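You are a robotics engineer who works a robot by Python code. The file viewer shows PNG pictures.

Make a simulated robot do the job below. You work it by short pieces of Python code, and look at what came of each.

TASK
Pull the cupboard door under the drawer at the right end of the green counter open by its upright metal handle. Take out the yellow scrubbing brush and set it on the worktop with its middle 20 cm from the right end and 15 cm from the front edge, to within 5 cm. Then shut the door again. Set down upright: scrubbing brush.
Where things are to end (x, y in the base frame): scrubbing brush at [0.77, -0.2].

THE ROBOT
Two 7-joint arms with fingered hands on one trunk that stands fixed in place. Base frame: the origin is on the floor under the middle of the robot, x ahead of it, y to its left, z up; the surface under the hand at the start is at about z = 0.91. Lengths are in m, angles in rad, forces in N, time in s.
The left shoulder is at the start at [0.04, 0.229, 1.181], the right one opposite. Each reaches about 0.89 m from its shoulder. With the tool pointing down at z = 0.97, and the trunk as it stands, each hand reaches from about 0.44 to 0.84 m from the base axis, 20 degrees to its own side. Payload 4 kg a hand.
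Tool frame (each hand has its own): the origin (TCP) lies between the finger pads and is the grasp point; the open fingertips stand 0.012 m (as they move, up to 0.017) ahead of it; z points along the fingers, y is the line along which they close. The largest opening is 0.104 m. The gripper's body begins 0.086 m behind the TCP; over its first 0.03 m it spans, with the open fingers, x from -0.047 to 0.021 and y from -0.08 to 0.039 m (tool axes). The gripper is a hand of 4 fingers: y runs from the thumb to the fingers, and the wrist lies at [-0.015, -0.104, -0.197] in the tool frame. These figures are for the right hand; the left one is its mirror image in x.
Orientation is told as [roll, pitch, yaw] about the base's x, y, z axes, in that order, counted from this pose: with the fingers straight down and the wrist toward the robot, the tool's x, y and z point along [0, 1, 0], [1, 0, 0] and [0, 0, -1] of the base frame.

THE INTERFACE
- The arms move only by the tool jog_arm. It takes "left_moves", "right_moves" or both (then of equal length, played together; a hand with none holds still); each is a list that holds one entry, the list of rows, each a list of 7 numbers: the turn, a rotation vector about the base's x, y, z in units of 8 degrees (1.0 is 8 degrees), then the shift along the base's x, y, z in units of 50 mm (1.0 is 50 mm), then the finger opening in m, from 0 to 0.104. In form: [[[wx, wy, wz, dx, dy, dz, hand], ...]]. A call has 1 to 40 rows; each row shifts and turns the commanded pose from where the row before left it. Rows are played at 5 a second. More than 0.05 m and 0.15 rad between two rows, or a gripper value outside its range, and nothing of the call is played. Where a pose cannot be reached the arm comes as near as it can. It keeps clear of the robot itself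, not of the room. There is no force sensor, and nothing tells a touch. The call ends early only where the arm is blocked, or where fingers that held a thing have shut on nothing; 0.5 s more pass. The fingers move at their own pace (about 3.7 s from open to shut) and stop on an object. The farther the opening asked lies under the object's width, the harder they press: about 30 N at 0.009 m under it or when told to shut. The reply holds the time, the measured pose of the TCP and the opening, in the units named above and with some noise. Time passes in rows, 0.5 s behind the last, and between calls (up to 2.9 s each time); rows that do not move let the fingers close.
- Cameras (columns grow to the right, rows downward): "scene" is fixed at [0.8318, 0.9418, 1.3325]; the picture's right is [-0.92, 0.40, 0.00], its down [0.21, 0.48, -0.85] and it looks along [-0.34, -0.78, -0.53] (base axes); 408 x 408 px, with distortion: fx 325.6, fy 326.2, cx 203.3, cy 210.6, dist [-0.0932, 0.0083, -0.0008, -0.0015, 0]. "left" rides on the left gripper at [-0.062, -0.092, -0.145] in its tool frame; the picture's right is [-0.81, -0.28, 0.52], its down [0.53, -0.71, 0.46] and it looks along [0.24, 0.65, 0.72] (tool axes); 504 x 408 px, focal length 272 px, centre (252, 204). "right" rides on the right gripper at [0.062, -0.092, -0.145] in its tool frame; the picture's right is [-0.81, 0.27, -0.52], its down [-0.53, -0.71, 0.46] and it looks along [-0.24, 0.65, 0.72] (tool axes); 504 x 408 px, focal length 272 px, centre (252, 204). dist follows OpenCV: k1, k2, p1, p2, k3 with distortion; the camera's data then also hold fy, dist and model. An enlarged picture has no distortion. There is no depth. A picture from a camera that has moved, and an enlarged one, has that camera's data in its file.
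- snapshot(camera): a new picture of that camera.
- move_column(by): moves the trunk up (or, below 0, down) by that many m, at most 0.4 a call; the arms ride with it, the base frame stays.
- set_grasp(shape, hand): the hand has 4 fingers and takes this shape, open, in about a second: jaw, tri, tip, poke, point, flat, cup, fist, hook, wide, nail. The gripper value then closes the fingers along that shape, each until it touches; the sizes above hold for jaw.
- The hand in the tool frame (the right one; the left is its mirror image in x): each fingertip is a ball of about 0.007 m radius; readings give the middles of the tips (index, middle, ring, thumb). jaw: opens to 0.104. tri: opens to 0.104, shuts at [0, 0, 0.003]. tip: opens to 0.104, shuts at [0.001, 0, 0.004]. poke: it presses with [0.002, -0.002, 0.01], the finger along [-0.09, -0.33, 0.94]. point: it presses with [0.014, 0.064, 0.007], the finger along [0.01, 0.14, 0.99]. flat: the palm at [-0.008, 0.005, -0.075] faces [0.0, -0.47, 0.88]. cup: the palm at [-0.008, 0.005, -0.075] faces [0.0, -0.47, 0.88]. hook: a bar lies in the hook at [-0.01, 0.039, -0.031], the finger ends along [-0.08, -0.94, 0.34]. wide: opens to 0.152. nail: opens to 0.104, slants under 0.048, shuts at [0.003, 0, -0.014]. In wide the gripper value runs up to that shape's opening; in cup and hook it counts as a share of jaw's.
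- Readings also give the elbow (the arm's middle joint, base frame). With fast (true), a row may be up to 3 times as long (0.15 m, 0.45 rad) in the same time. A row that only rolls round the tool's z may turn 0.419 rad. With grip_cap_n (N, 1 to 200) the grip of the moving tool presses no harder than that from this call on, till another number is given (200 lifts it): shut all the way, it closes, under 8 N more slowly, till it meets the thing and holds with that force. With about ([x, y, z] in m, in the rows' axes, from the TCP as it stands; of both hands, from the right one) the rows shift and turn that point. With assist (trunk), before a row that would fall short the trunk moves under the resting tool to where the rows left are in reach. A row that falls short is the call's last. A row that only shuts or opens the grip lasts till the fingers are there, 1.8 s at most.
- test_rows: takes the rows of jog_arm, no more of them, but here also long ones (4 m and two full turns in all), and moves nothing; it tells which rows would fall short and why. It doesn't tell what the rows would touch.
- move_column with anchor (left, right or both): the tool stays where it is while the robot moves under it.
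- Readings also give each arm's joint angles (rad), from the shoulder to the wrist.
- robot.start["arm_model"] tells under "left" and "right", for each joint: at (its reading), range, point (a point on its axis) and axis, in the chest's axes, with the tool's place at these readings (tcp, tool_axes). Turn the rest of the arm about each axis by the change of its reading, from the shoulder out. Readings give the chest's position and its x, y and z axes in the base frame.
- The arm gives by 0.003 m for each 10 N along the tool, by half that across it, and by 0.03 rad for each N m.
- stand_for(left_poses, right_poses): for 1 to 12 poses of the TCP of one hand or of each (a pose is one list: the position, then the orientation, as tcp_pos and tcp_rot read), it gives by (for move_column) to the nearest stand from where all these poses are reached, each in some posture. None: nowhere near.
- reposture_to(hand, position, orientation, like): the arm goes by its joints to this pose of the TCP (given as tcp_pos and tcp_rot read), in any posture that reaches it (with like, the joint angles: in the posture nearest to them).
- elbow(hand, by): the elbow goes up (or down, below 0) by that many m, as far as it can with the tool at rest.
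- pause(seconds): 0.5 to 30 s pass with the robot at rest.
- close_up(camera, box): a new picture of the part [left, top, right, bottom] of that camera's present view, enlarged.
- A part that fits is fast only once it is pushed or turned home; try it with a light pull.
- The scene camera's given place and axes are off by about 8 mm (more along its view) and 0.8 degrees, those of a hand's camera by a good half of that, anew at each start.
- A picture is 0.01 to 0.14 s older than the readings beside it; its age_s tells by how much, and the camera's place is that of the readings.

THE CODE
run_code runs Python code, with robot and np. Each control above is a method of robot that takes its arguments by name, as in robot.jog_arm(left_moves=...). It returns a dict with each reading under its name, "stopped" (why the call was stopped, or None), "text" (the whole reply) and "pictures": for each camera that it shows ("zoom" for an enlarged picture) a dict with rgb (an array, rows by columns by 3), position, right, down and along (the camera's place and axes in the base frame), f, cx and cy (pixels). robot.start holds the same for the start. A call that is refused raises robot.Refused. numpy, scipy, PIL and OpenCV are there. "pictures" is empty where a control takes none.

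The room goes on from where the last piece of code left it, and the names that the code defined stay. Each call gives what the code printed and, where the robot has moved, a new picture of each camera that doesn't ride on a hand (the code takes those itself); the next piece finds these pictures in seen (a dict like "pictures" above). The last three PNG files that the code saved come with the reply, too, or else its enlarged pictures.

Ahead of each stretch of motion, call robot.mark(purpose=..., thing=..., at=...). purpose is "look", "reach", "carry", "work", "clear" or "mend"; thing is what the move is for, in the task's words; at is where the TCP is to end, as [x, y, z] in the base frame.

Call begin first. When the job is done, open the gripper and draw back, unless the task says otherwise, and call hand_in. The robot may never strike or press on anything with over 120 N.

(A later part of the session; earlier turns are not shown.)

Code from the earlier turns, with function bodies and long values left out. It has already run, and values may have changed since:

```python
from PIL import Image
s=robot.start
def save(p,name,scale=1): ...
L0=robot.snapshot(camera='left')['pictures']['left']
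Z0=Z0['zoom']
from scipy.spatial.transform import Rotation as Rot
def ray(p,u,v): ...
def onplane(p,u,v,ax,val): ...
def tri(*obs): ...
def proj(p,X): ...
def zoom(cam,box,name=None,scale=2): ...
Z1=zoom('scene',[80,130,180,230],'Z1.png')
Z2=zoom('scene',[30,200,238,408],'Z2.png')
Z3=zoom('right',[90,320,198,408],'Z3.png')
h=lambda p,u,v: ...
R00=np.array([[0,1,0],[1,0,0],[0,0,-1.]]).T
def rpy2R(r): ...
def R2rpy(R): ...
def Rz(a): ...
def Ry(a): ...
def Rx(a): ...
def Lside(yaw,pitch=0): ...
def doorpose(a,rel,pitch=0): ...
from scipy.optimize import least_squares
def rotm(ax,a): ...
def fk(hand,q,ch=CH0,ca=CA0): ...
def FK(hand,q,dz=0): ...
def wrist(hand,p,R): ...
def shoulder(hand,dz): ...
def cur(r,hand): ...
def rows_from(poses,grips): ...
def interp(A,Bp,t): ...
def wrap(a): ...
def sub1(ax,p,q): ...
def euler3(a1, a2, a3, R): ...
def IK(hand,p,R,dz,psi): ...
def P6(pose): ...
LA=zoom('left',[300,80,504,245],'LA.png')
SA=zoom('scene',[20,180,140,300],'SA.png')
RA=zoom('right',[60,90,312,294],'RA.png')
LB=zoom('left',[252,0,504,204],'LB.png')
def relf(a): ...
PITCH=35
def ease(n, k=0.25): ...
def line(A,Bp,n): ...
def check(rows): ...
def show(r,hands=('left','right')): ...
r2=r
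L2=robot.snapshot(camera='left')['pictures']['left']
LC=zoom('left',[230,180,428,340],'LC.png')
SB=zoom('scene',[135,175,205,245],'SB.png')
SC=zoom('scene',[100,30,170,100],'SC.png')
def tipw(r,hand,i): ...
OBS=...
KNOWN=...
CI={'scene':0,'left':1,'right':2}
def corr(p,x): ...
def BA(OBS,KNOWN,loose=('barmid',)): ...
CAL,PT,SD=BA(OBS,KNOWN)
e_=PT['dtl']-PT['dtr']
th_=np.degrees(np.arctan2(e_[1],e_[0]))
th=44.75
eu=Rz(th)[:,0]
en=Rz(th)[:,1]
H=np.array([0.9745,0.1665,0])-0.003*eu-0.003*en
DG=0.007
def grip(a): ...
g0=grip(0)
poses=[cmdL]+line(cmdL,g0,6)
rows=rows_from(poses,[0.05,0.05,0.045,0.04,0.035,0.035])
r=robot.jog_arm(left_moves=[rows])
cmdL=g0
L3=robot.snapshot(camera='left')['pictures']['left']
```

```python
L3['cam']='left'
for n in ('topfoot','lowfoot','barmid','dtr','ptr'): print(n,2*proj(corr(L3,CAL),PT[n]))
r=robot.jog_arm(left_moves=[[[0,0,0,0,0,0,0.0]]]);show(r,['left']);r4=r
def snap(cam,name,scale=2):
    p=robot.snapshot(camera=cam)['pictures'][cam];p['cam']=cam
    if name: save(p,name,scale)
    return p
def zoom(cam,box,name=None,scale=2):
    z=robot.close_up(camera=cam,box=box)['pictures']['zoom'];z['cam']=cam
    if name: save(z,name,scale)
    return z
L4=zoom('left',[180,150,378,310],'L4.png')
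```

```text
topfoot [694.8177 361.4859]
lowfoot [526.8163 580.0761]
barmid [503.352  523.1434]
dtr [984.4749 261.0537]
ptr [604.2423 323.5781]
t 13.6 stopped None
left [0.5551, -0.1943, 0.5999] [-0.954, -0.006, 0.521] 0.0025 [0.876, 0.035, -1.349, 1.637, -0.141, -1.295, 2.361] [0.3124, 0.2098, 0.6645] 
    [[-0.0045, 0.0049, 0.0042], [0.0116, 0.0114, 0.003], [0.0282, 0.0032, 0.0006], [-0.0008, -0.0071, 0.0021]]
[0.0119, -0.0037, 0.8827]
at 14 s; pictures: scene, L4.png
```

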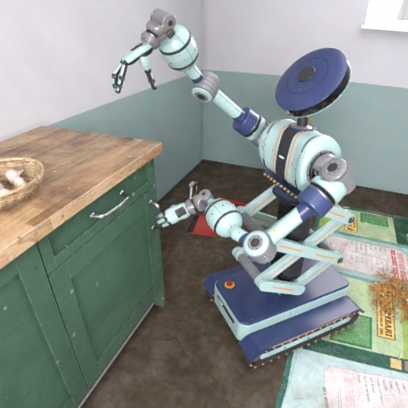

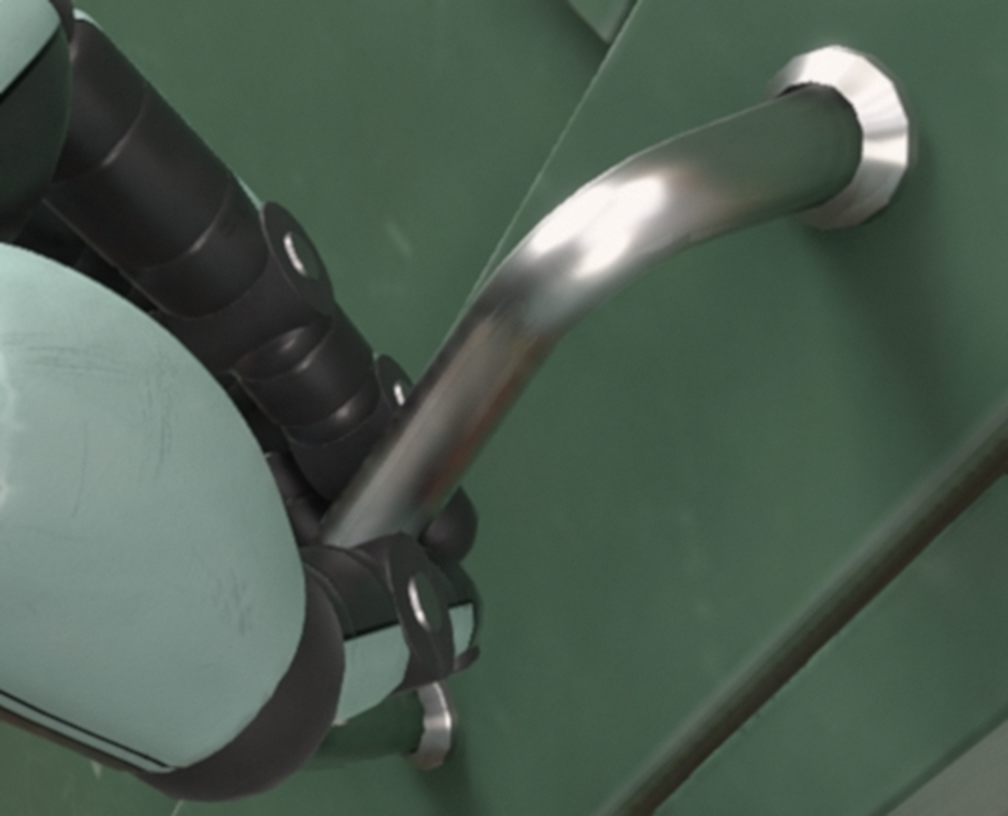

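```python
angs=30*ease(18,0.3)
poses=[cmdL]+[grip(a) for a in angs]
rows=rows_from(poses,[0]*40);print(check(rows))
t=robot.test_rows(left_moves=[rows])['text'];print(t)
assert t.startswith('every')
robot.mark(purpose='work',thing='cupboard door',at=[float(x) for x in grip(70)[0]])
r=robot.jog_arm(left_moves=[rows]);show(r,['left']);r5=r
cmdL=poses[-1];print(cmdL[0],R2rpy(cmdL[1]))
L5=snap('left','L5.png')
SE=zoom('scene',[30,170,250,390],'SE.png')
```

```text
(np.float64(0.022783692956074998), np.float64(0.04145796756936699))
every row is in reach
left fingertips at the last pose, as now bent (base frame): [[0.438, 0.056, 0.602], [0.444, 0.066, 0.59], [0.435, 0.078, 0.578], [0.426, 0.059, 0.6]]
t 17.5 stopped None
left [0.43, 0.0618, 0.6] [-0.954, -0.004, 0.051] 0.0017 [0.836, 1.068, -1.403, 2.318, 0.124, -0.579, 2.164] [0.1853, 0.5122, 0.7548] 
    [[-0.0056, 0.0036, 0.0039], [0.0106, 0.0113, 0.0035], [0.0282, 0.0037, 0.0004], [0.0, -0.007, 0.0013]]
[0.0121, -0.0034, 0.8814]
[0.4346 0.0611 0.602 ] [-0.9599  0.      0.048 ]
at 18 s; pictures: scene, L5.png, SE.png
```

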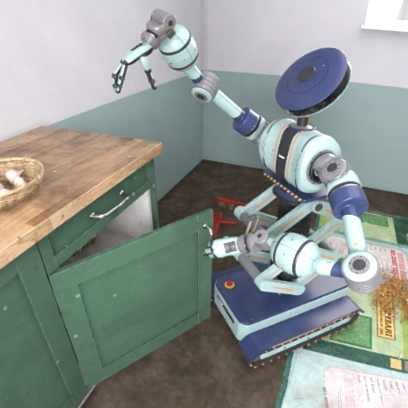

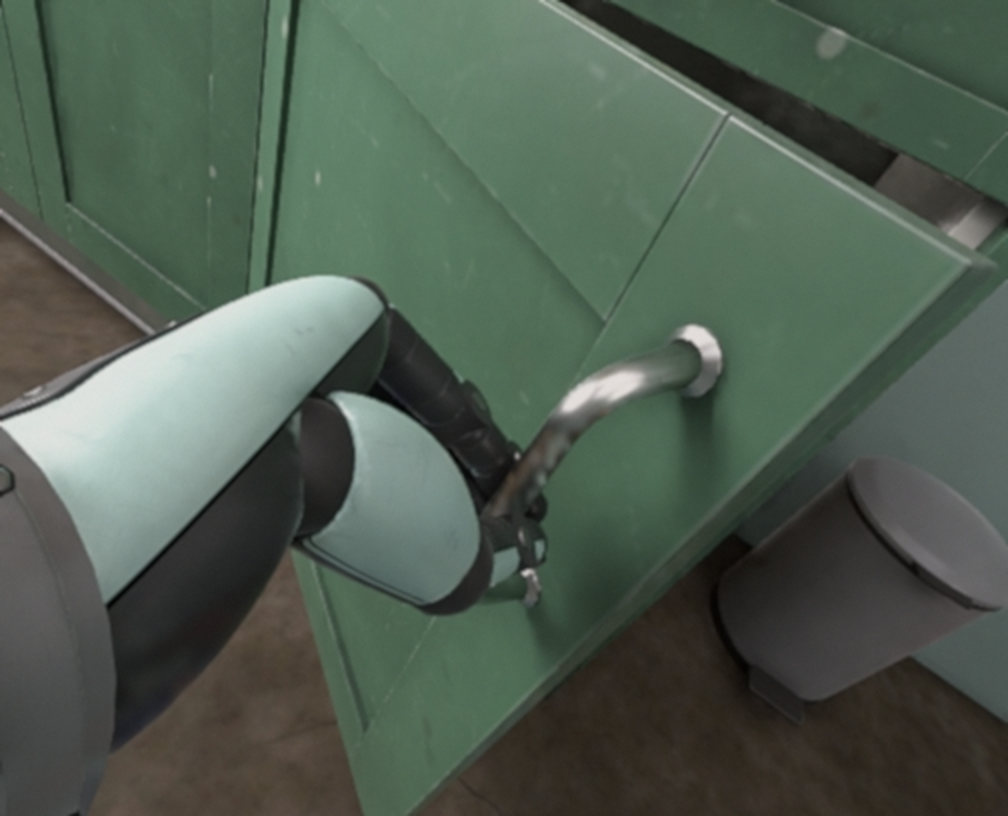

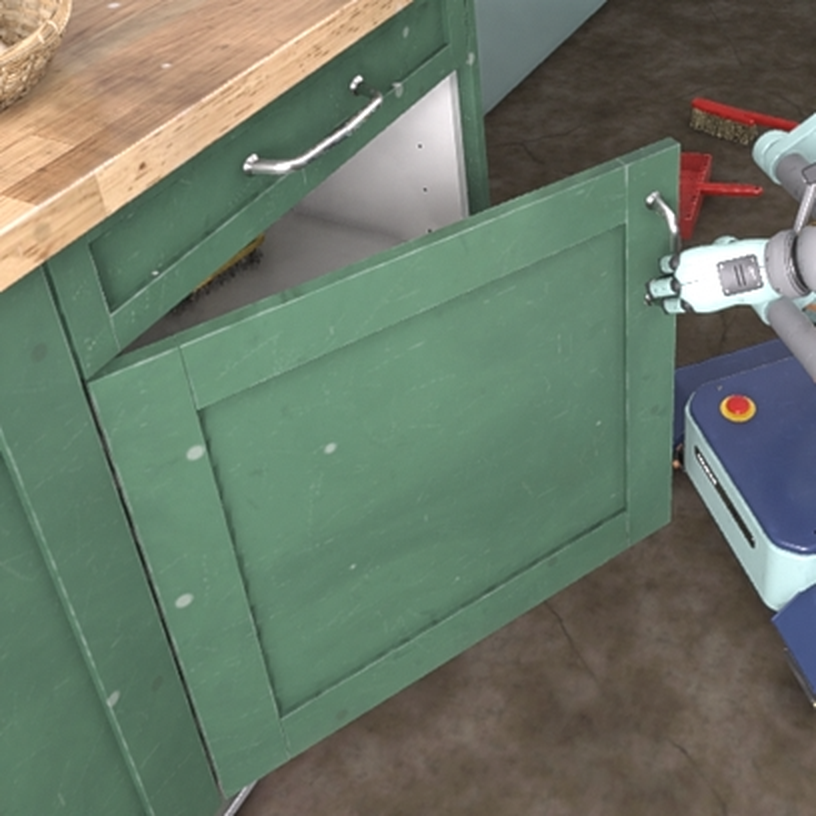

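```python
O=np.array([*PT['dtr'][:2],0])
def toC(X): return Rz(-th)@(np.array(X)-O)     # u along front (left), n outward, z
def fromC(c): return O+Rz(th)@np.array(c)
def onC(p,u,v,ax,val):
    o,d=ray(corr(p,CAL),u,v);oc=toC(o);dc=Rz(-th)@d
    return oc+dc*(val-oc[ax])/dc[ax]
print('hinge corner',onC(*h(SE,88,381),2,0.7215),'free corner',onC(*h(SE,679,144),2,0.7215),'sA',onC(*h(SE,196,453),2,0.6099))
print('shelf',onC(*h(SE,300,213),0,0.016),onC(*h(SE,405,237),0,0.016))
print('side front',onC(*h(SE,456,72),1,-0.02))
for dn in (-0.003,0,0.003,0.006):
    Hh=np.array([0.9745,0.1665,0])+dn*en
    print(dn,[np.linalg.norm((cur(x,'left')[0]-DG*cur(x,'left')[1][:,2]-Hh)[:2]) for x in (r4,r5)])
SF=zoom('scene',[60,200,150,290],'SF.png')
```

```text
hinge corner [0.5823 0.0004 0.7215] free corner [0.077  0.2925 0.7215] sA [0.5326 0.0337 0.6099]
shelf [ 0.016  -0.2763  0.4433] [ 0.016  -0.1088  0.4501]
side front [-0.0023 -0.02    0.7031]
-0.003 [np.float64(0.5524659479671316), np.float64(0.5554314117311945)]
0 [np.float64(0.5522158126587179), np.float64(0.5537287974543894)]
0.003 [np.float64(0.5519818691202051), np.float64(0.5520372352684741)]
0.006 [np.float64(0.5517641379471323), np.float64(0.5503568270817008)]
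at 18 s; pictures: SF.png
```

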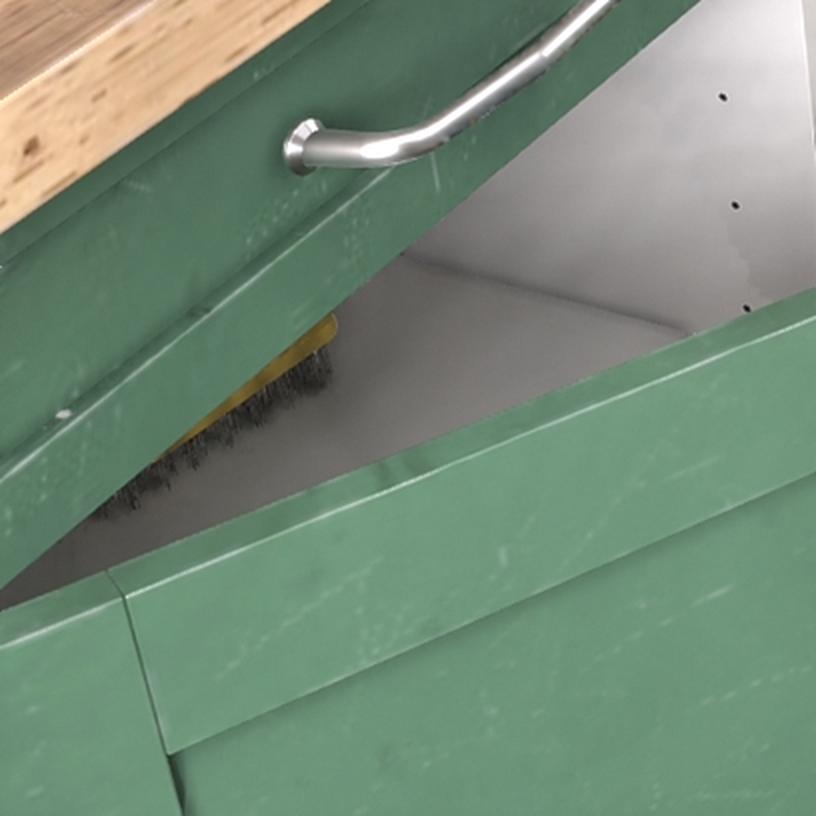

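```python
for u0 in (-0.002,0.016):
    print(u0,onC(*h(SF,402,255),0,u0),onC(*h(SF,690,333),0,u0))
for z in (0.435,0.45):
    for uv in ((330,390),(200,465),(100,520)):
        c=onC(*h(SF,*uv),2,z);print(z,c,fromC(c))
```

```text
-0.002 [-0.002  -0.3072  0.4297] [-0.002  -0.1201  0.429 ]
0.016 [ 0.016  -0.2906  0.4455] [ 0.016  -0.1068  0.4448]
0.435 [ 0.1199 -0.2591  0.435 ] [ 0.8269 -0.3449  0.435 ]
0.435 [ 0.1952 -0.279   0.435 ] [ 0.8944 -0.306   0.435 ]
0.435 [ 0.248  -0.2948  0.435 ] [ 0.943  -0.2801  0.435 ]
0.45 [ 0.1351 -0.2441  0.45  ] [ 0.8271 -0.3236  0.45  ]
0.45 [ 0.2091 -0.2637  0.45  ] [ 0.8935 -0.2853  0.45  ]
0.45 [ 0.261  -0.2792  0.45  ] [ 0.9413 -0.2599  0.45  ]
at 18 s; pictures: none, as the robot has not moved
```

```python
Hold=H.copy()
H=np.array([0.9745,0.1665,0])-0.001*eu+0.002*en
angs=30+40*ease(20,0.25)
off=cmdL[0]-grip(30)[0];print(off)
poses=[cmdL]+[(grip(a)[0]+off*max(0,1-(i+1)/4),grip(a)[1]) for i,a in enumerate(angs)]
rows=rows_from(poses,[0]*40);print(check(rows))
t=robot.test_rows(left_moves=[rows])['text'];print(t)
assert t.startswith('every')
robot.mark(purpose='work',thing='cupboard door',at=[float(x) for x in grip(70)[0]])
r=robot.jog_arm(left_moves=[rows]);show(r,['left']);r6=r
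cmdL=poses[-1];print(cmdL[0],R2rpy(cmdL[1]))
L6=snap('left','L6.png')
SG=zoom('scene',[40,170,190,320],'SG.png')
```

```text
[0.0028 0.0004 0.    ]
(np.float64(0.025608855884925147), np.float64(0.01861684535460649))
every row is in reach
left fingertips at the last pose, as now bent (base frame): [[0.495, 0.426, 0.602], [0.503, 0.435, 0.589], [0.497, 0.448, 0.578], [0.484, 0.432, 0.599]]
t 22.1 stopped None
left [0.4915, 0.4327, 0.6] [-0.956, -0.007, -0.091] 0.0022 [1.562, 1.401, -2.121, 1.361, -0.035, 0.859, 2.379] [0.1208, 0.5623, 0.8637] 
    [[-0.0068, 0.0023, 0.0031], [0.0102, 0.0107, 0.0031], [0.0268, 0.0058, -0.0001], [0.0013, -0.0058, 0.0005]]
[0.0134, -0.0034, 0.8807]
[0.4928 0.4319 0.602 ] [-0.9599  0.     -0.0916]
at 22 s; pictures: scene, L6.png, SG.png
```

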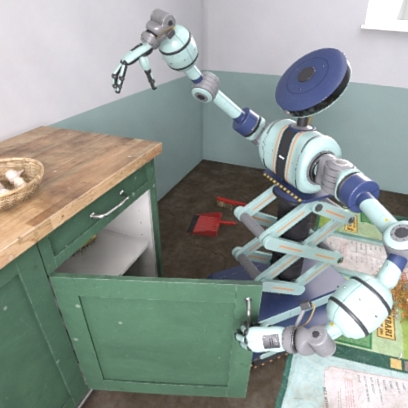

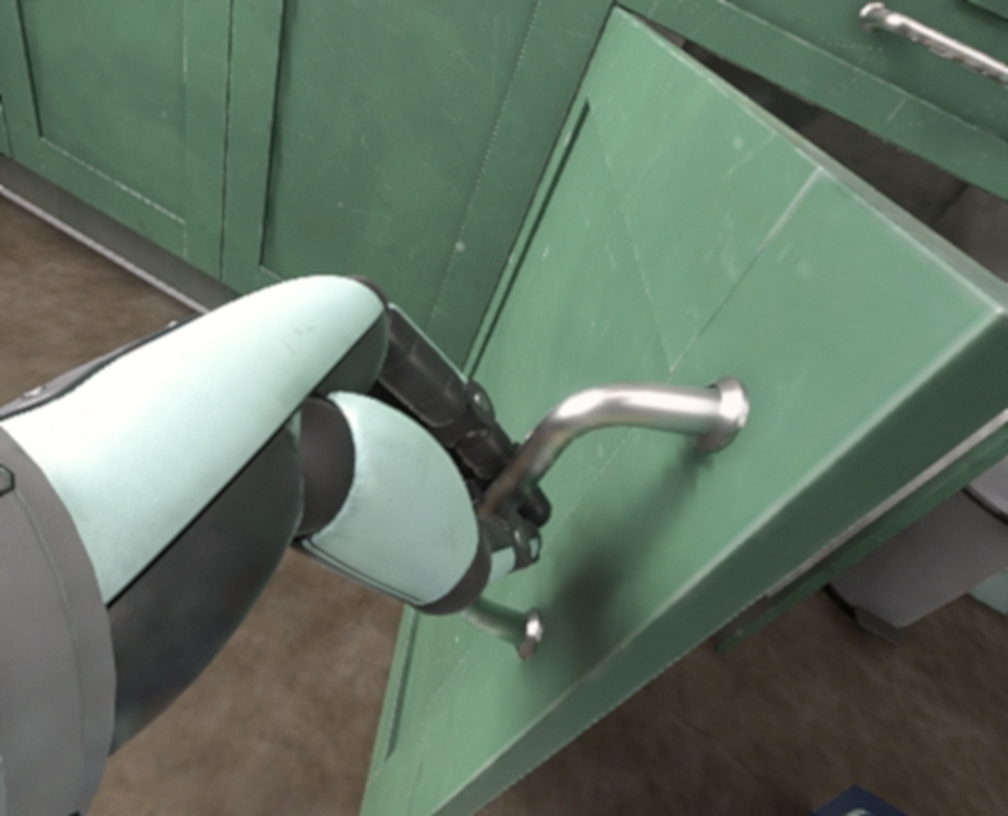

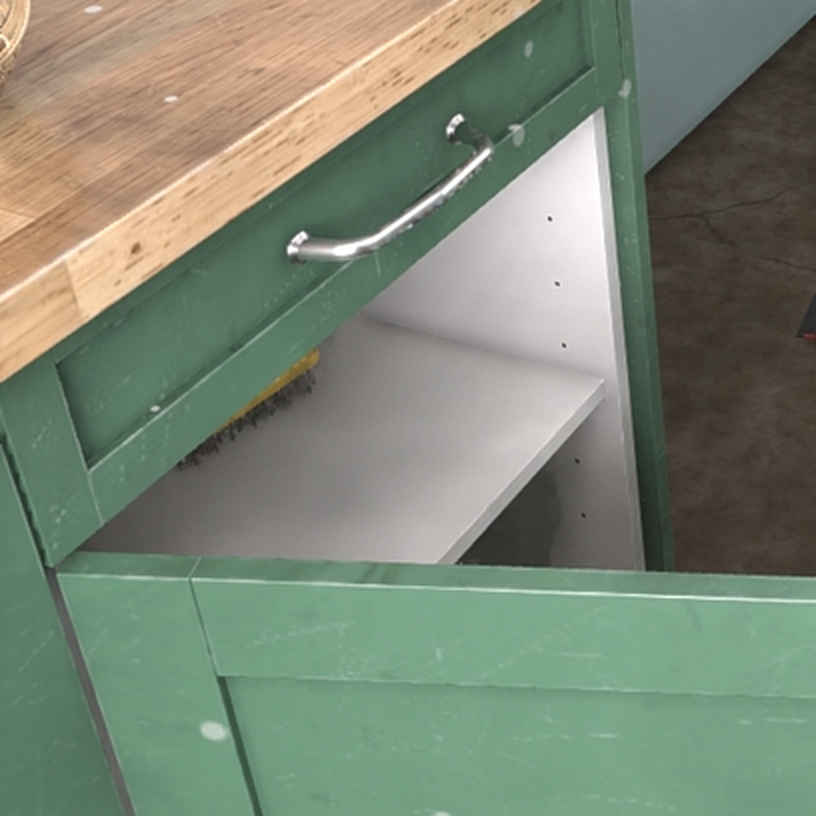

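```python
print('side inner front edge',onC(*h(SG,595,115),1,-0.02),onC(*h(SG,638,565),1,-0.02),onC(*h(SG,604,110),1,-0.02),onC(*h(SG,645,565),1,-0.02))
print('green outer',onC(*h(SG,639,110),1,0),onC(*h(SG,673,565),1,0))
for u0 in (0.0,0.016):
    c=onC(*h(SG,603,380),0,u0);print('shelf corner',c,onC(*h(SG,437,562),2,c[2]),onC(*h(SG,605,398),0,u0))
    print([onC(*h(SG,*uv),0,u0) for uv in ((550,218),(557,283),(564,345),(577,461),(583,515))])
    for uv in ((314,388),(240,432),(180,468)):
        d=onC(*h(SG,*uv),2,c[2]);print(d,fromC(d))
SH=zoom('scene',[60,215,120,275],'SH.png')
im=np.asarray(SH['rgb']).astype(float);Image.fromarray((255*(im/255)**0.6).astype(np.uint8)).resize((816,816),Image.LANCZOS).save('SH.png')
LD=zoom('left',[320,0,504,150],'LD.png')
im=np.asarray(LD['rgb']).astype(float);Image.fromarray((255*(im/255)**0.6).astype(np.uint8)).resize((1008,816),Image.LANCZOS).save('LD.png')
```

```text
side inner front edge [ 0.0108 -0.02    0.7037] [ 0.0078 -0.02    0.2279] [-0.0028 -0.02    0.7017] [-0.0041 -0.02    0.2177]
green outer [-0.0228  0.      0.6961] [-0.0214  0.      0.2101]
shelf corner [ 0.     -0.0438  0.4302] [ 0.2511 -0.0422  0.4302] [ 0.     -0.0436  0.4104]
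[array([ 0.    , -0.0806,  0.5884]), array([ 0.    , -0.0808,  0.523 ]), array([ 0.    , -0.0807,  0.4577]), array([ 0.    , -0.0806,  0.3271]), array([ 0.    , -0.0805,  0.2622])]
[ 0.1081 -0.27    0.4302] [ 0.8262 -0.361   0.4302]
[ 0.1822 -0.2878  0.4302] [ 0.8914 -0.3215  0.4302]
[ 0.2389 -0.301   0.4302] [ 0.9409 -0.2909  0.4302]
shelf corner [ 0.016  -0.0332  0.4442] [ 0.2632 -0.0316  0.4442] [ 0.016  -0.0329  0.4248]
[array([ 0.016 , -0.0694,  0.6   ]), array([ 0.016 , -0.0696,  0.5356]), array([ 0.016 , -0.0695,  0.4713]), array([ 0.016 , -0.0693,  0.3428]), array([ 0.016 , -0.0693,  0.2789])]
[ 0.1224 -0.2559  0.4442] [ 0.8264 -0.3409  0.4442]
[ 0.1954 -0.2734  0.4442] [ 0.8906 -0.3019  0.4442]
[ 0.2512 -0.2864  0.4442] [ 0.9394 -0.2719  0.4442]
at 22 s; pictures: SH.png, LD.png
```

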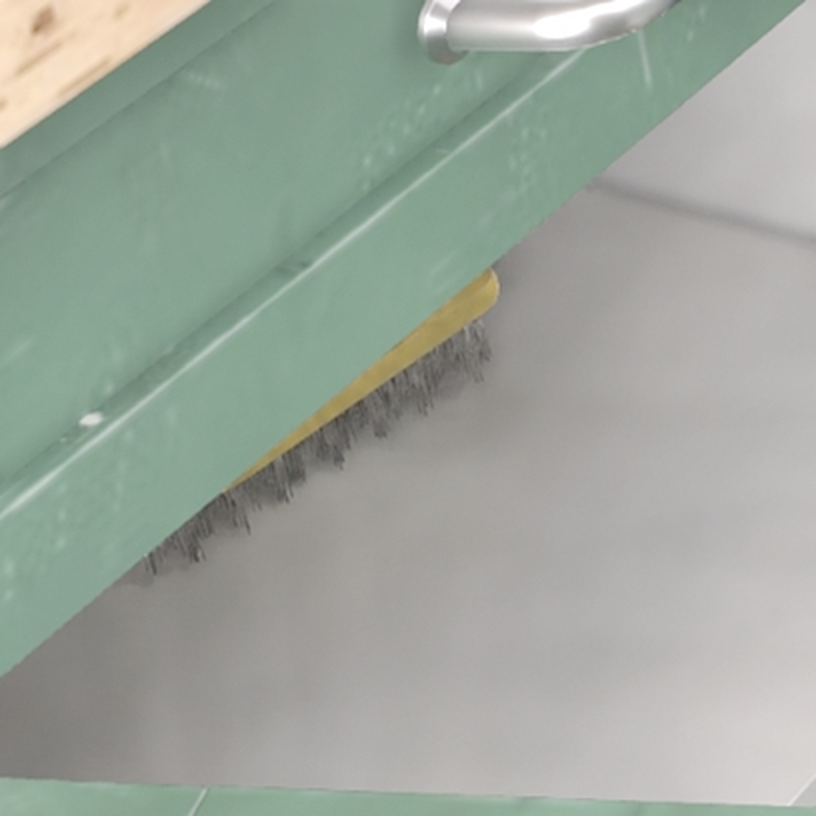

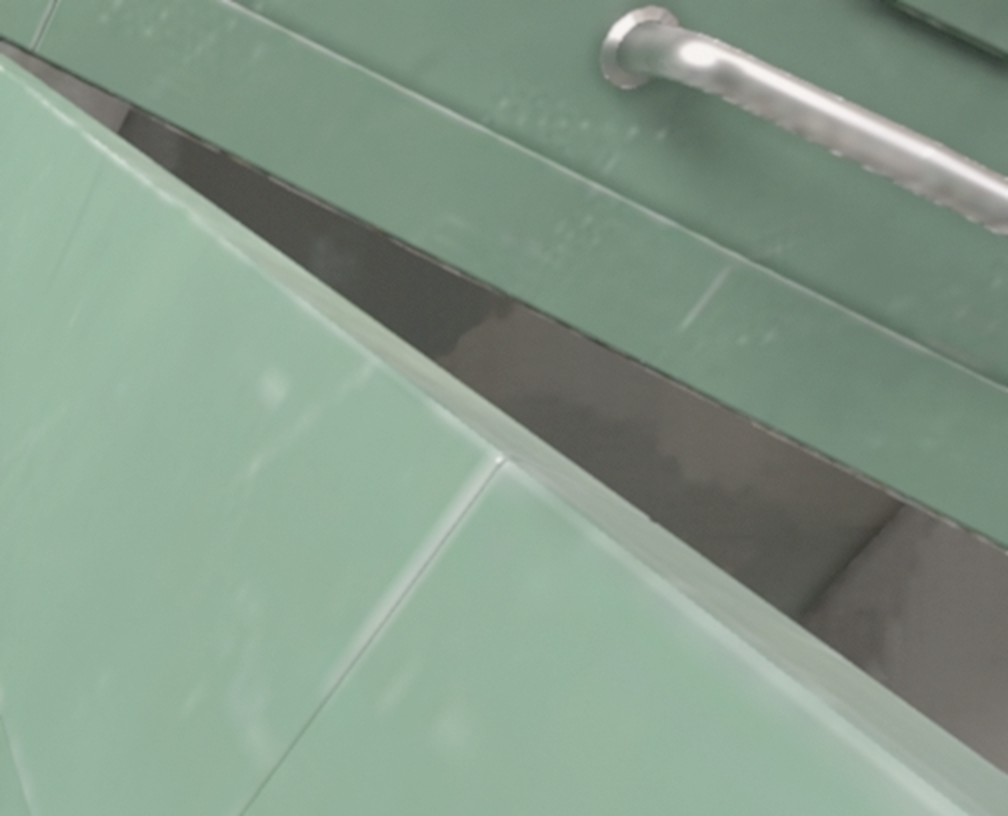

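```python
from PIL import ImageDraw
def overlay(p,pts,name,scale=2,lines=(),gamma=1):
    a=np.asarray(p['rgb']).astype(float)
    im=Image.fromarray((255*(a/255)**gamma).astype(np.uint8));im=im.resize((im.width*scale,im.height*scale),Image.LANCZOS)
    d=ImageDraw.Draw(im);q=corr(p,CAL)
    for X in pts:
        rad=3
        if len(X)==4: rad=X[3]*p['f']*scale/((np.array(X[:3])-q['position'])@q['along'])
        u,v=proj(q,np.array(X[:3]))*scale;d.ellipse([u-rad,v-rad,u+rad,v+rad],outline=(255,0,0))
    for a_,b_ in lines:
        d.line([*(proj(q,a_)*scale),*(proj(q,b_)*scale)],fill=(255,0,255))
    im.save(name)
SI=zoom('scene',[100,0,300,200])
pts=FK('right',r6['right_joint angles'],-0.3)[2];print(pts)
overlay(SI,[p for p in pts]+[[*pts[5],0.05],[*pts[3],0.05]],'SI.png')
SJ=zoom('scene',[228,170,408,370])
pts=FK('left',r6['left_joint angles'],-0.3)[2];print(pts)
overlay(SJ,[p for p in pts]+[[*pts[5],0.05],[*pts[3],0.05]],'SJ.png')
for q4 in (0.035,0.1,0.2,0.3,0.5):
    q=np.array(r6['right_joint angles']);q[3]=q4;p_=FK('right',q,-0.3)[2];print(q4,np.linalg.norm(p_[5]-p_[1]))
print(toC(shoulder('right',-0.387)),toC(shoulder('left',-0.387)))
```

```text
[[ 0.0522 -0.1612  0.8803]
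 [ 0.0522 -0.2322  0.88  ]
 [ 0.1344 -0.2486  0.9405]
 [ 0.3212 -0.2604  1.0956]
 [ 0.3939 -0.2444  1.1703]
 [ 0.5092 -0.1592  1.3299]
 [ 0.5422 -0.1593  1.286 ]]
[[0.052  0.1546 0.8818]
 [0.052  0.2257 0.8821]
 [0.0694 0.3275 0.8821]
 [0.1352 0.5609 0.8657]
 [0.2202 0.5979 0.8155]
 [0.4015 0.6123 0.7017]
 [0.4314 0.5736 0.6766]]
0.035 0.6610418190870613
0.1 0.6622898764509543
0.2 0.6628465358367883
0.3 0.6617496737876873
0.5 0.6546107115074328
[-0.3517  0.3667  0.793 ] [-0.0294  0.692   0.7951]
at 22 s; pictures: SI.png, SJ.png
```

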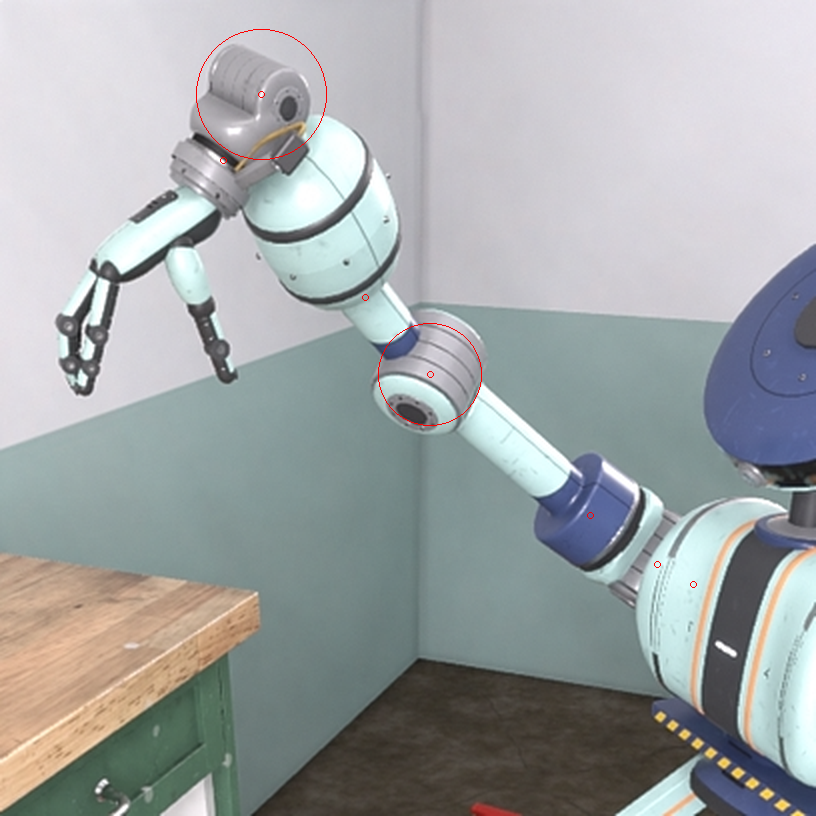

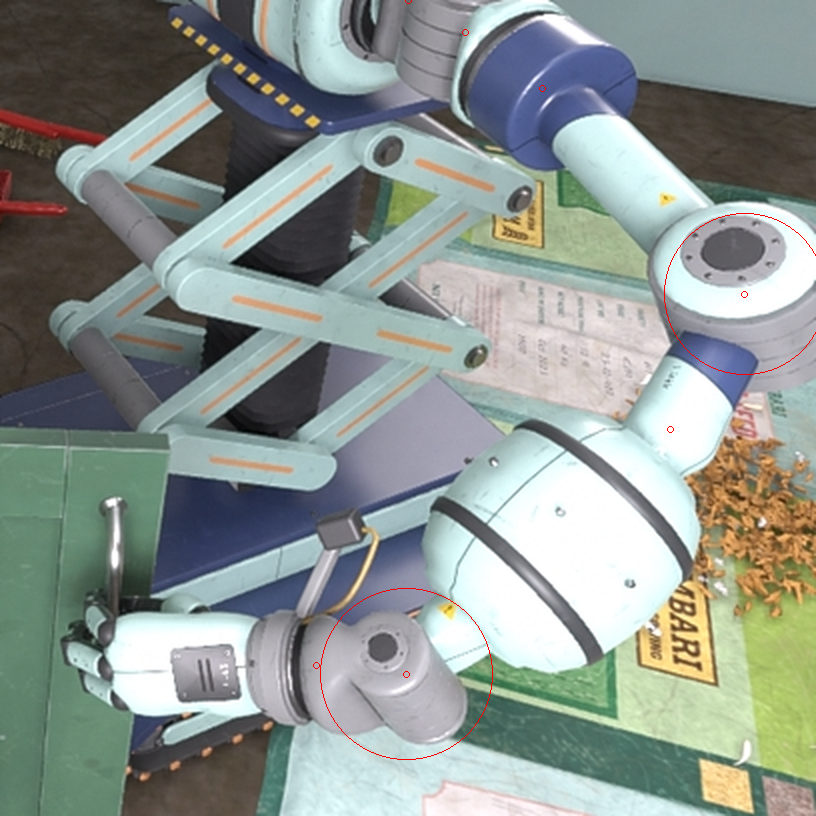

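```python
BOX={'top':([-0.045,-0.62,0.872],[2,0.03,0.91]),
'drawer':([-0.003,-0.6,0.705],[2,0.0,0.872]),
'dh':([0.2,0,0.785],[0.385,0.048,0.805]),
'side':([-0.023,-0.6,0],[-0.003,0.0,0.872]),
'wall':([-0.003,-0.6,0.1],[0.016,-0.018,0.872]),
'shelf':([0.016,-0.6,0.425],[0.57,-0.033,0.444]),
'floor':([0.016,-0.6,0.1],[0.57,-0.02,0.172]),
'next':([0.57,-0.6,0.1],[2,0,0.872])}
def boxd(c,b):
    lo,hi=map(np.array,b);d=np.maximum(lo-c,c-hi);return np.linalg.norm(np.maximum(d,0))+min(d.max(),0)
def spheres(hand,q,dz,op=0.08,fing=True):
    p,R,pt=FK(hand,q,dz);S,E,F,W=pt[1],pt[3],pt[4],pt[5];m=1 if hand=='right' else -1
    fa=(F-W)/np.linalg.norm(F-W)
    o=[('ua',S+(E-S)*t,0.04) for t in (0.5,0.75)]+[('elbow',E,0.07),('fa',F,0.035),('ball',W+0.12*fa,0.08),('wrist',W,0.045),('flange',pt[6]+(pt[6]-W)*0.35,0.04)]
    T=lambda x,y,z:p+R@np.array([m*x,y,z])
    o+=[('cam',T(0.066,-0.1,-0.153),0.022),('palm',T(-0.012,-0.03,-0.105),0.035),('palm2',T(-0.012,0.005,-0.078),0.03)]
    if fing: o+=[('f',T(x,op/2+0.012,z),0.01) for x in (0.008,-0.03) for z in (-0.03,0)]+[('th',T(0,-op/2-0.008,z),0.01) for z in (-0.03,0)]
    return o
def clear(hand,q,dz,door=70,**k):
    best=(9,)
    for nm,X,rad in spheres(hand,q,dz,**k):
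        c=toC(X)
        for bn,b in BOX.items():
            d=boxd(c,b)-rad
            if d<best[0]: best=(round(float(d),3),nm,bn)
        if door is not None:
            c2=toC(H+Rz(door)@(X-H));d=boxd(c2,([0,-0.02,0.15],[0.585,0,0.722]))-rad
            if d<best[0]: best=(round(float(d),3),nm,'door')
    return best
def bez(P,t):
    P=[np.array(x,float) for x in P]
    while len(P)>1: P=[a+(b-a)*t for a,b in zip(P[:-1],P[1:])]
    return P[0]
def curve(A,ctrl,Bp,n,k=0.25,rt=lambda t:t):
    P=[A[0],*ctrl,Bp[0]];ts=np.linspace(0,1,200);X=np.array([bez(P,t) for t in ts])
    L=np.r_[0,np.cumsum(np.linalg.norm(np.diff(X,axis=0),axis=1))];L/=L[-1]
    return [(bez(P,np.interp(e,L,ts)),interp(A,Bp,rt(e))[1]) for e in ease(n,k)]
cmdR=cur(s,'right')
view=(np.array([0.58,-0.08,0.60]),Rz(-20)@Ry(-30)@R00)
pa=curve(cmdR,[[0.50,0.0,1.05],[0.50,0.0,0.68]],view,18)
for P_ in pa[::2]+[view]:
    out=[]
    for psi in (30,60,90):
        o=[x for x in IK('right',*P_,-0.3,psi) if x[1][5]>0]
        out.append((round(o[0][0],2),clear('right',o[0][1],-0.3)))
    print(P_[0],wrist('right',*P_),out)
rows=rows_from([cmdR]+pa,[0.104]*40);print(check(rows))
print(robot.test_rows(right_moves=[rows])['text'])
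```

```text
[ 0.6119 -0.1411  1.1312] [ 0.5072 -0.1553  1.3279] [(np.float64(-0.02), (0.155, 'elbow', 'top')), (np.float64(0.1), (0.178, 'elbow', 'top')), (np.float64(0.27), (0.211, 'f', 'top'))]
[ 0.591  -0.1147  1.1102] [ 0.4794 -0.1254  1.3033] [(np.float64(-0.15), (0.112, 'elbow', 'top')), (np.float64(0.01), (0.145, 'elbow', 'top')), (np.float64(0.25), (0.192, 'f', 'top'))]
[ 0.5584 -0.0734  1.051 ] [ 0.4336 -0.0766  1.2361] [(np.float64(-0.3), (0.067, 'elbow', 'top')), (np.float64(-0.12), (0.087, 'elbow', 'top')), (np.float64(0.19), (0.141, 'f', 'top'))]
[ 0.5358 -0.0443  0.9698] [ 0.3972 -0.0384  1.1448] [(np.float64(-0.36), (0.076, 'elbow', 'top')), (np.float64(-0.21), (0.044, 'elbow', 'top')), (np.float64(0.13), (0.09, 'f', 'top'))]
[ 0.5252 -0.0295  0.8823] [ 0.3742 -0.0141  1.0461] [(np.float64(-0.31), (0.079, 'f', 'top')), (np.float64(-0.23), (0.043, 'elbow', 'top')), (np.float64(0.07), (0.079, 'f', 'top'))]
[ 0.5249 -0.0267  0.793 ] [ 0.3628 -0.0013  0.9445] [(np.float64(-0.17), (0.092, 'f', 'dh')), (np.float64(-0.19), (0.087, 'elbow', 'top')), (np.float64(0.04), (0.064, 'elbow', 'top'))]
[ 0.5356 -0.0361  0.7048] [ 0.364  -0.0004  0.8431] [(np.float64(0.05), (0.096, 'f', 'dh')), (np.float64(-0.27), (0.096, 'f', 'dh')), (np.float64(0.05), (0.065, 'elbow', 'top'))]
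[ 0.5583 -0.0584  0.6323] [ 0.3795 -0.0133  0.7582] [(np.float64(0.27), (0.083, 'f', 'drawer')), (np.float64(-0.1), (0.083, 'f', 'drawer')), (np.float64(-0.04), (0.083, 'f', 'drawer'))]
[ 0.5772 -0.0772  0.603 ] [ 0.3952 -0.0274  0.7224] [(np.float64(0.31), (0.073, 'f', 'drawer')), (np.float64(-0.03), (0.073, 'f', 'drawer')), (np.float64(-0.14), (0.073, 'f', 'drawer'))]
[ 0.58 -0.08  0.6 ] [ 0.3977 -0.0296  0.7186] [(np.float64(0.31), (0.072, 'f', 'drawer')), (np.float64(-0.02), (0.072, 'f', 'drawer')), (np.float64(-0.15), (0.072, 'f', 'drawer'))]
(np.float64(0.0447246876190391), np.float64(0.04626862628929243))
every row is in reach
right fingertips at the last pose, as now bent (base frame): [[0.628, -0.092, 0.626], [0.624, -0.108, 0.626], [0.616, -0.124, 0.629], [0.531, -0.063, 0.568]]
at 22 s; pictures: scene
```

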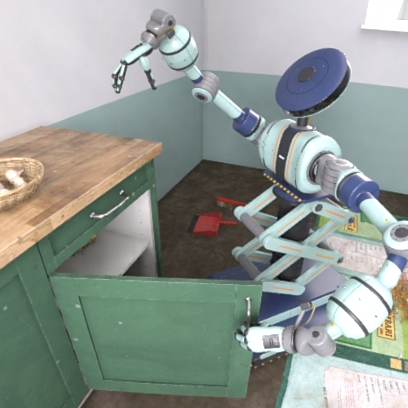

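```python
view=(np.array([0.66,-0.03,0.57]),Rz(-15)@Ry(-35)@R00)
def mk():
    pa=curve(cmdR,[[0.61,0.14,1.10],[0.62,0.12,0.66]],view,22)
    es=ease(22)
    return [(p_,Rz(-15*np.clip((e-0.5)/0.5,0,1)**1.5)@Ry(-35*min(1,e/0.7))@R00) for (p_,_),e in zip(pa,es)]
pa=mk()
for P_ in pa[::2]+[view]:
    out=[]
    for psi in (30,60,90):
        o=[x for x in IK('right',*P_,-0.3,psi) if x[1][5]>0]
        out.append((round(float(o[0][0]),2),clear('right',o[0][1],-0.3,op=0.104)))
    print(P_[0],wrist('right',*P_),out)
rows=rows_from([cmdR]+pa,[0.104]*40);print(check(rows))
print(robot.test_rows(right_moves=[rows])['text'])
```

```text
[ 0.6146 -0.1407  1.1328] [ 0.5097 -0.1557  1.3293] [(0.0, (0.16, 'elbow', 'top')), (0.12, (0.181, 'elbow', 'top')), (0.28, (0.213, 'f', 'top'))]
[ 0.6142 -0.1101  1.1269] [ 0.5018 -0.1251  1.3193] [(-0.01, (0.147, 'elbow', 'top')), (0.11, (0.167, 'elbow', 'top')), (0.29, (0.21, 'f', 'top'))]
[ 0.6137 -0.0524  1.1036] [ 0.4868 -0.0674  1.2867] [(-0.02, (0.123, 'elbow', 'top')), (0.11, (0.135, 'elbow', 'top')), (0.32, (0.187, 'elbow', 'top'))]
[0.6141 0.0117 1.0474] [ 0.4687 -0.0033  1.2162] [(-0.16, (0.106, 'elbow', 'top')), (0.11, (0.088, 'elbow', 'top')), (0.35, (0.142, 'elbow', 'top'))]
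[0.6161 0.0532 0.9727] [0.4538 0.0382 1.1252] [(-0.26, (0.104, 'f', 'top')), (0.15, (0.057, 'elbow', 'top')), (0.38, (0.094, 'elbow', 'top'))]
[0.6197 0.0738 0.8897] [0.4422 0.0588 1.0243] [(-0.12, (0.082, 'f', 'top')), (0.01, (0.055, 'elbow', 'top')), (0.4, (0.054, 'elbow', 'top'))]
[0.6249 0.0769 0.8042] [0.4339 0.0678 0.9194] [(0.05, (0.071, 'f', 'dh')), (-0.22, (0.071, 'f', 'dh')), (0.15, (0.039, 'elbow', 'top'))]
[0.6322 0.0639 0.7198] [0.4335 0.0664 0.8216] [(0.2, (0.057, 'f', 'dh')), (-0.13, (0.057, 'f', 'dh')), (-0.07, (0.045, 'elbow', 'top'))]
[0.6424 0.0333 0.6406] [0.4444 0.0504 0.7423] [(0.3, (0.074, 'f', 'drawer')), (-0.02, (0.074, 'f', 'drawer')), (-0.18, (0.068, 'elbow', 'top'))]
[ 0.6527 -0.0031  0.5912] [0.4562 0.0263 0.6929] [(0.35, (0.07, 'f', 'drawer')), (0.04, (0.07, 'f', 'drawer')), (-0.25, (0.07, 'f', 'drawer'))]
[ 0.6591 -0.0268  0.572 ] [0.4637 0.0092 0.6737] [(0.37, (0.072, 'f', 'drawer')), (0.07, (0.072, 'f', 'drawer')), (-0.28, (0.072, 'f', 'drawer'))]
[ 0.66 -0.03  0.57] [0.4647 0.0068 0.6717] [(0.37, (0.072, 'f', 'drawer')), (0.07, (0.072, 'f', 'drawer')), (-0.28, (0.072, 'f', 'drawer'))]
(np.float64(0.04288878885697978), np.float64(0.058824979951875814))
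every row is in reach
right fingertips at the last pose, as now bent (base frame): [[0.707, -0.036, 0.6], [0.704, -0.053, 0.6], [0.697, -0.069, 0.603], [0.612, -0.017, 0.534]]
at 22 s; pictures: scene
```

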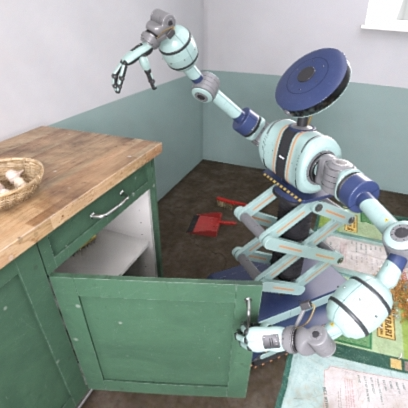

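```python
robot.mark(purpose='reach',thing='yellow scrubbing brush',at=[float(x) for x in view[0]])
r=robot.jog_arm(right_moves=[rows]);show(r);r7=r
cmdR=pa[-1];print(cmdR[0],R2rpy(cmdR[1]))
R7=snap('right',None);overlay(R7,[],'R7.png',gamma=0.7)
```

```text
t 27.5 stopped None
left [0.4916, 0.4324, 0.6005] [-0.961, -0.01, -0.09] 0.0006 [1.555, 1.4, -2.121, 1.358, -0.024, 0.86, 2.372] [0.1238, 0.5638, 0.8648] 
    [[-0.0052, 0.0035, 0.0028], [0.01, 0.0086, 0.0021], [0.0268, 0.0058, -0.0001], [0.0005, -0.0047, 0.0022]]
right [0.6561, -0.0272, 0.5695] [-0.001, -0.611, -0.261] 0.1037 [1.511, 0.129, -2.122, 1.529, -2.871, 1.511, -1.002] [0.3841, -0.2473, 0.8481] 
    [[0.006, 0.0585, 0.0033], [-0.0098, 0.0595, 0.0034], [-0.0281, 0.0592, -0.0001], [0.0003, -0.0596, 0.0022]]
[0.0133, -0.0036, 0.8825]
[ 0.66 -0.03  0.57] [ 0.     -0.6109 -0.2618]
at 28 s; pictures: scene, R7.png
```

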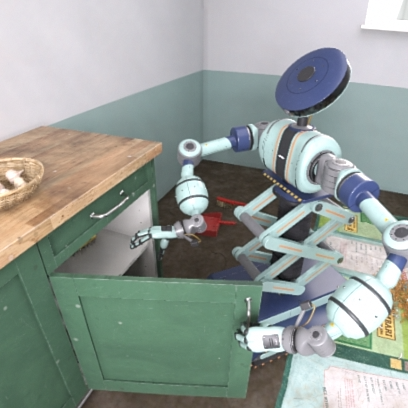

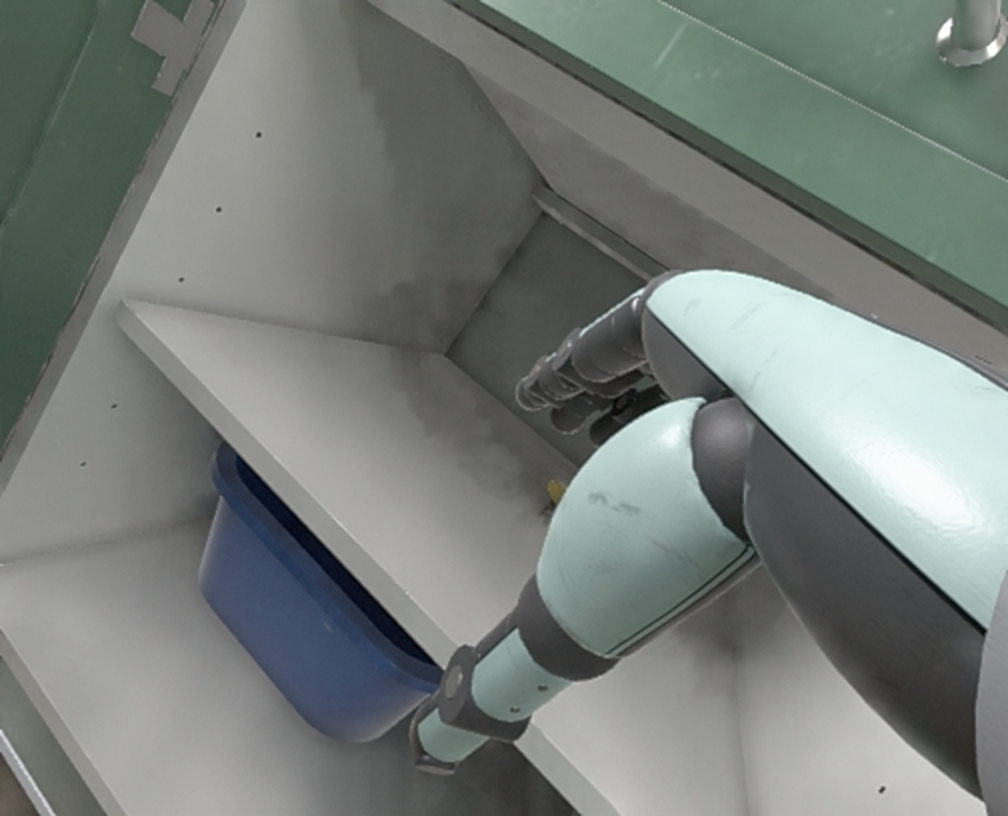

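```python
RB=zoom('right',[240,215,324,283]);overlay(RB,[],'RB.png',gamma=0.6)
print('shelf left front',onC(*h(R7,125,301),0,0.569),onC(*h(R7,125,301),2,0.444))
print('shelf left back',onC(*h(R7,447,356),2,0.444))
print('shelf front',onC(*h(R7,615,810),2,0.444))
print('right junction',onC(*h(R7,735,650),2,0.444),onC(*h(R7,745,810),2,0.444))
def triC(*obs):
    X,e=tri(*[(corr(p,CAL),u,v) for p,u,v in obs]);return toC(X),X,e
print('hole',triC(h(R7,882,790),h(SG,557,283)))
print('rail',onC(*h(R7,366,0),0,0.569),onC(*h(R7,462,60),0,0.569),onC(*h(R7,545,180),0,0.569))
for z in (0.47,0.48,0.49):print('brush left',onC(*h(R7,553,481),2,z))
print('brush right top',onC(*h(SH,492,270),1,-0.262),onC(*h(SH,497,300),1,-0.262),onC(*h(SH,487,375),2,0.444))
```

```text
shelf left front [ 0.569  -0.0333  0.4433] [ 0.5676 -0.0322  0.444 ]
shelf left back [ 0.5703 -0.5719  0.444 ]
shelf front [ 0.1064 -0.0319  0.444 ]
right junction [ 0.0126 -0.3874  0.444 ] [ 0.0198 -0.1327  0.444 ]
hole (array([ 0.0175, -0.0688,  0.5361]), array([ 0.6203, -0.2819,  0.5361]), [0.0005, 0.0005])
rail [ 0.569  -0.0914  0.7217] [ 0.569  -0.2157  0.7534] [ 0.569  -0.5009  0.7501]
brush left [ 0.2729 -0.33    0.47  ]
brush left [ 0.2687 -0.2952  0.48  ]
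brush left [ 0.2645 -0.2605  0.49  ]
brush right top [ 0.1045 -0.262   0.4725] [ 0.105 -0.262  0.46 ] [ 0.1252 -0.2536  0.444 ]
at 28 s; pictures: RB.png
```

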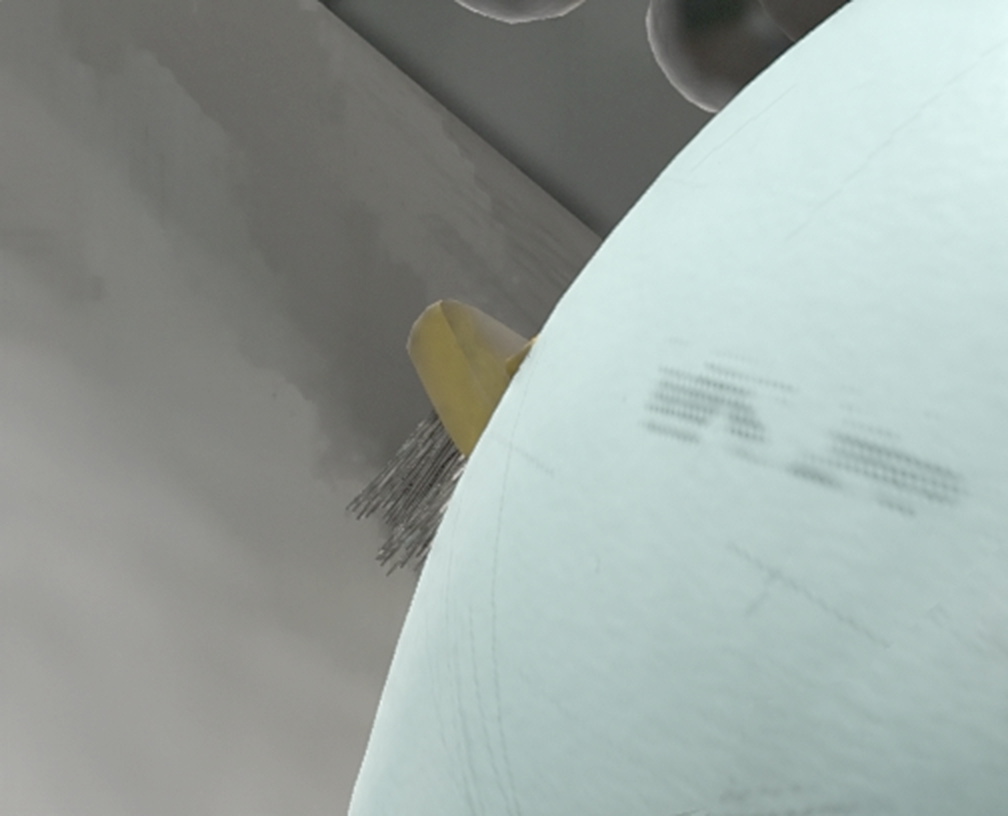

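```python
print('bristle left',onC(*h(RB,350,514),2,0.444),onC(*h(RB,388,574),2,0.444))
for z in (0.472,0.476,0.48): print(onC(*h(RB,440,301),2,z),onC(*h(RB,510,372),2,z))
for c in ([0.187,-0.30,0.49],[0.14,-0.285,0.48],[0.115,-0.275,0.48],[0.13,-0.22,0.48],[0.14,-0.18,0.48]):
    X=fromC(c)
    print(c,X,np.linalg.norm(X-shoulder('right',-0.387)),[[robot.stand_for(right_poses=[P6((X,Rz(y)@Ry(p_)@R00))])['by'] for y in (-10,-30,-50)] for p_ in (-25,-45)])
```

```text
bristle left [ 0.2572 -0.287   0.444 ] [ 0.2451 -0.2775  0.444 ]
[ 0.2727 -0.3264  0.472 ] [ 0.2544 -0.3213  0.472 ]
[ 0.271  -0.3124  0.476 ] [ 0.2532 -0.3074  0.476 ]
[ 0.2693 -0.2984  0.48  ] [ 0.2519 -0.2936  0.48  ]
[0.187, -0.3, 0.49] [ 0.9034 -0.3267  0.49  ] 0.9091247746965769 [[None, None, None], [None, None, None]]
[0.14, -0.285, 0.48] [ 0.8594 -0.3492  0.48  ] 0.8743342093759939 [[None, None, None], [None, None, None]]
[0.115, -0.275, 0.48] [ 0.8346 -0.3597  0.48  ] 0.8529740893278328 [[None, None, None], [None, None, None]]
[0.13, -0.22, 0.48] [ 0.8066 -0.3101  0.48  ] 0.8211174879235835 [[None, None, None], [None, None, None]]
[0.14, -0.18, 0.48] [ 0.7855 -0.2746  0.48  ] 0.7991467831912257 [[0.0, None, None], [0.0, None, None]]
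at 28 s; pictures: scene
```

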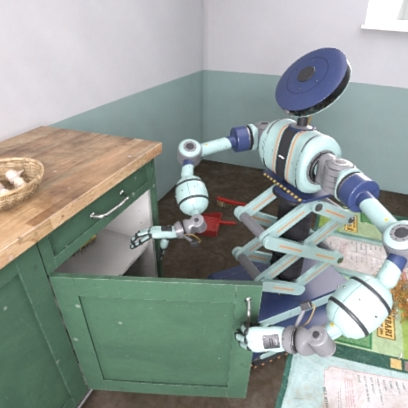

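```python
SK=zoom('scene',[150,135,260,245],'SK.png')
SL=zoom('scene',[300,255,408,363],'SL.png')
print(FK('right',r7['right_joint angles'],-0.3)[0],r7['right_tcp_pos'],FK('left',r7['left_joint angles'],-0.3)[0],r7['left_tcp_pos'])
Sx=shoulder('right',-0.3)
d=np.array([np.cos(0.15)*np.cos(0.36),np.sin(0.15)*np.cos(0.36),-np.sin(0.36)])
for dist in (0.63,0.645,0.655,0.66,0.665,0.68):
    R_=Rz(-42)@Ry(-30)@R00
    p_=Sx+d*dist-wrist('right',np.zeros(3),R_)
    print(dist,robot.test_rows(right_moves=[rows_from([cmdR,(p_,R_)],[0.104])])['text'].split('\n')[0])
```

```text
[ 0.6562 -0.0266  0.5686] [0.6561, -0.0272, 0.5695] [0.4904 0.4341 0.5996] [0.4916, 0.4324, 0.6005]
0.63 every row is in reach
0.645 every row is in reach
0.655 every row is in reach
0.66 right hand would fall short: row 1 (row 1: the arm is stretched; short by 0.01 m and 0.017 rad; the last pose is in reach with the trunk moved by -0.05 m; with assist the robot looks for a place from which the rows are in reach)
0.665 right hand would fall short: row 1 (row 1: the arm is stretched; short by 0.016 m and 0.035 rad; the last pose is in reach with the trunk moved by -0.05 m; with assist the robot looks for a place from which the rows are in reach)
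0.68 right hand would fall short: row 1 (row 1: the arm is stretched; short by 0.036 m and 0.052 rad; no clear posture reaches the last pose from here; with assist the robot looks for a place from which the rows are in reach)
at 28 s; pictures: scene, SK.png, SL.png
```

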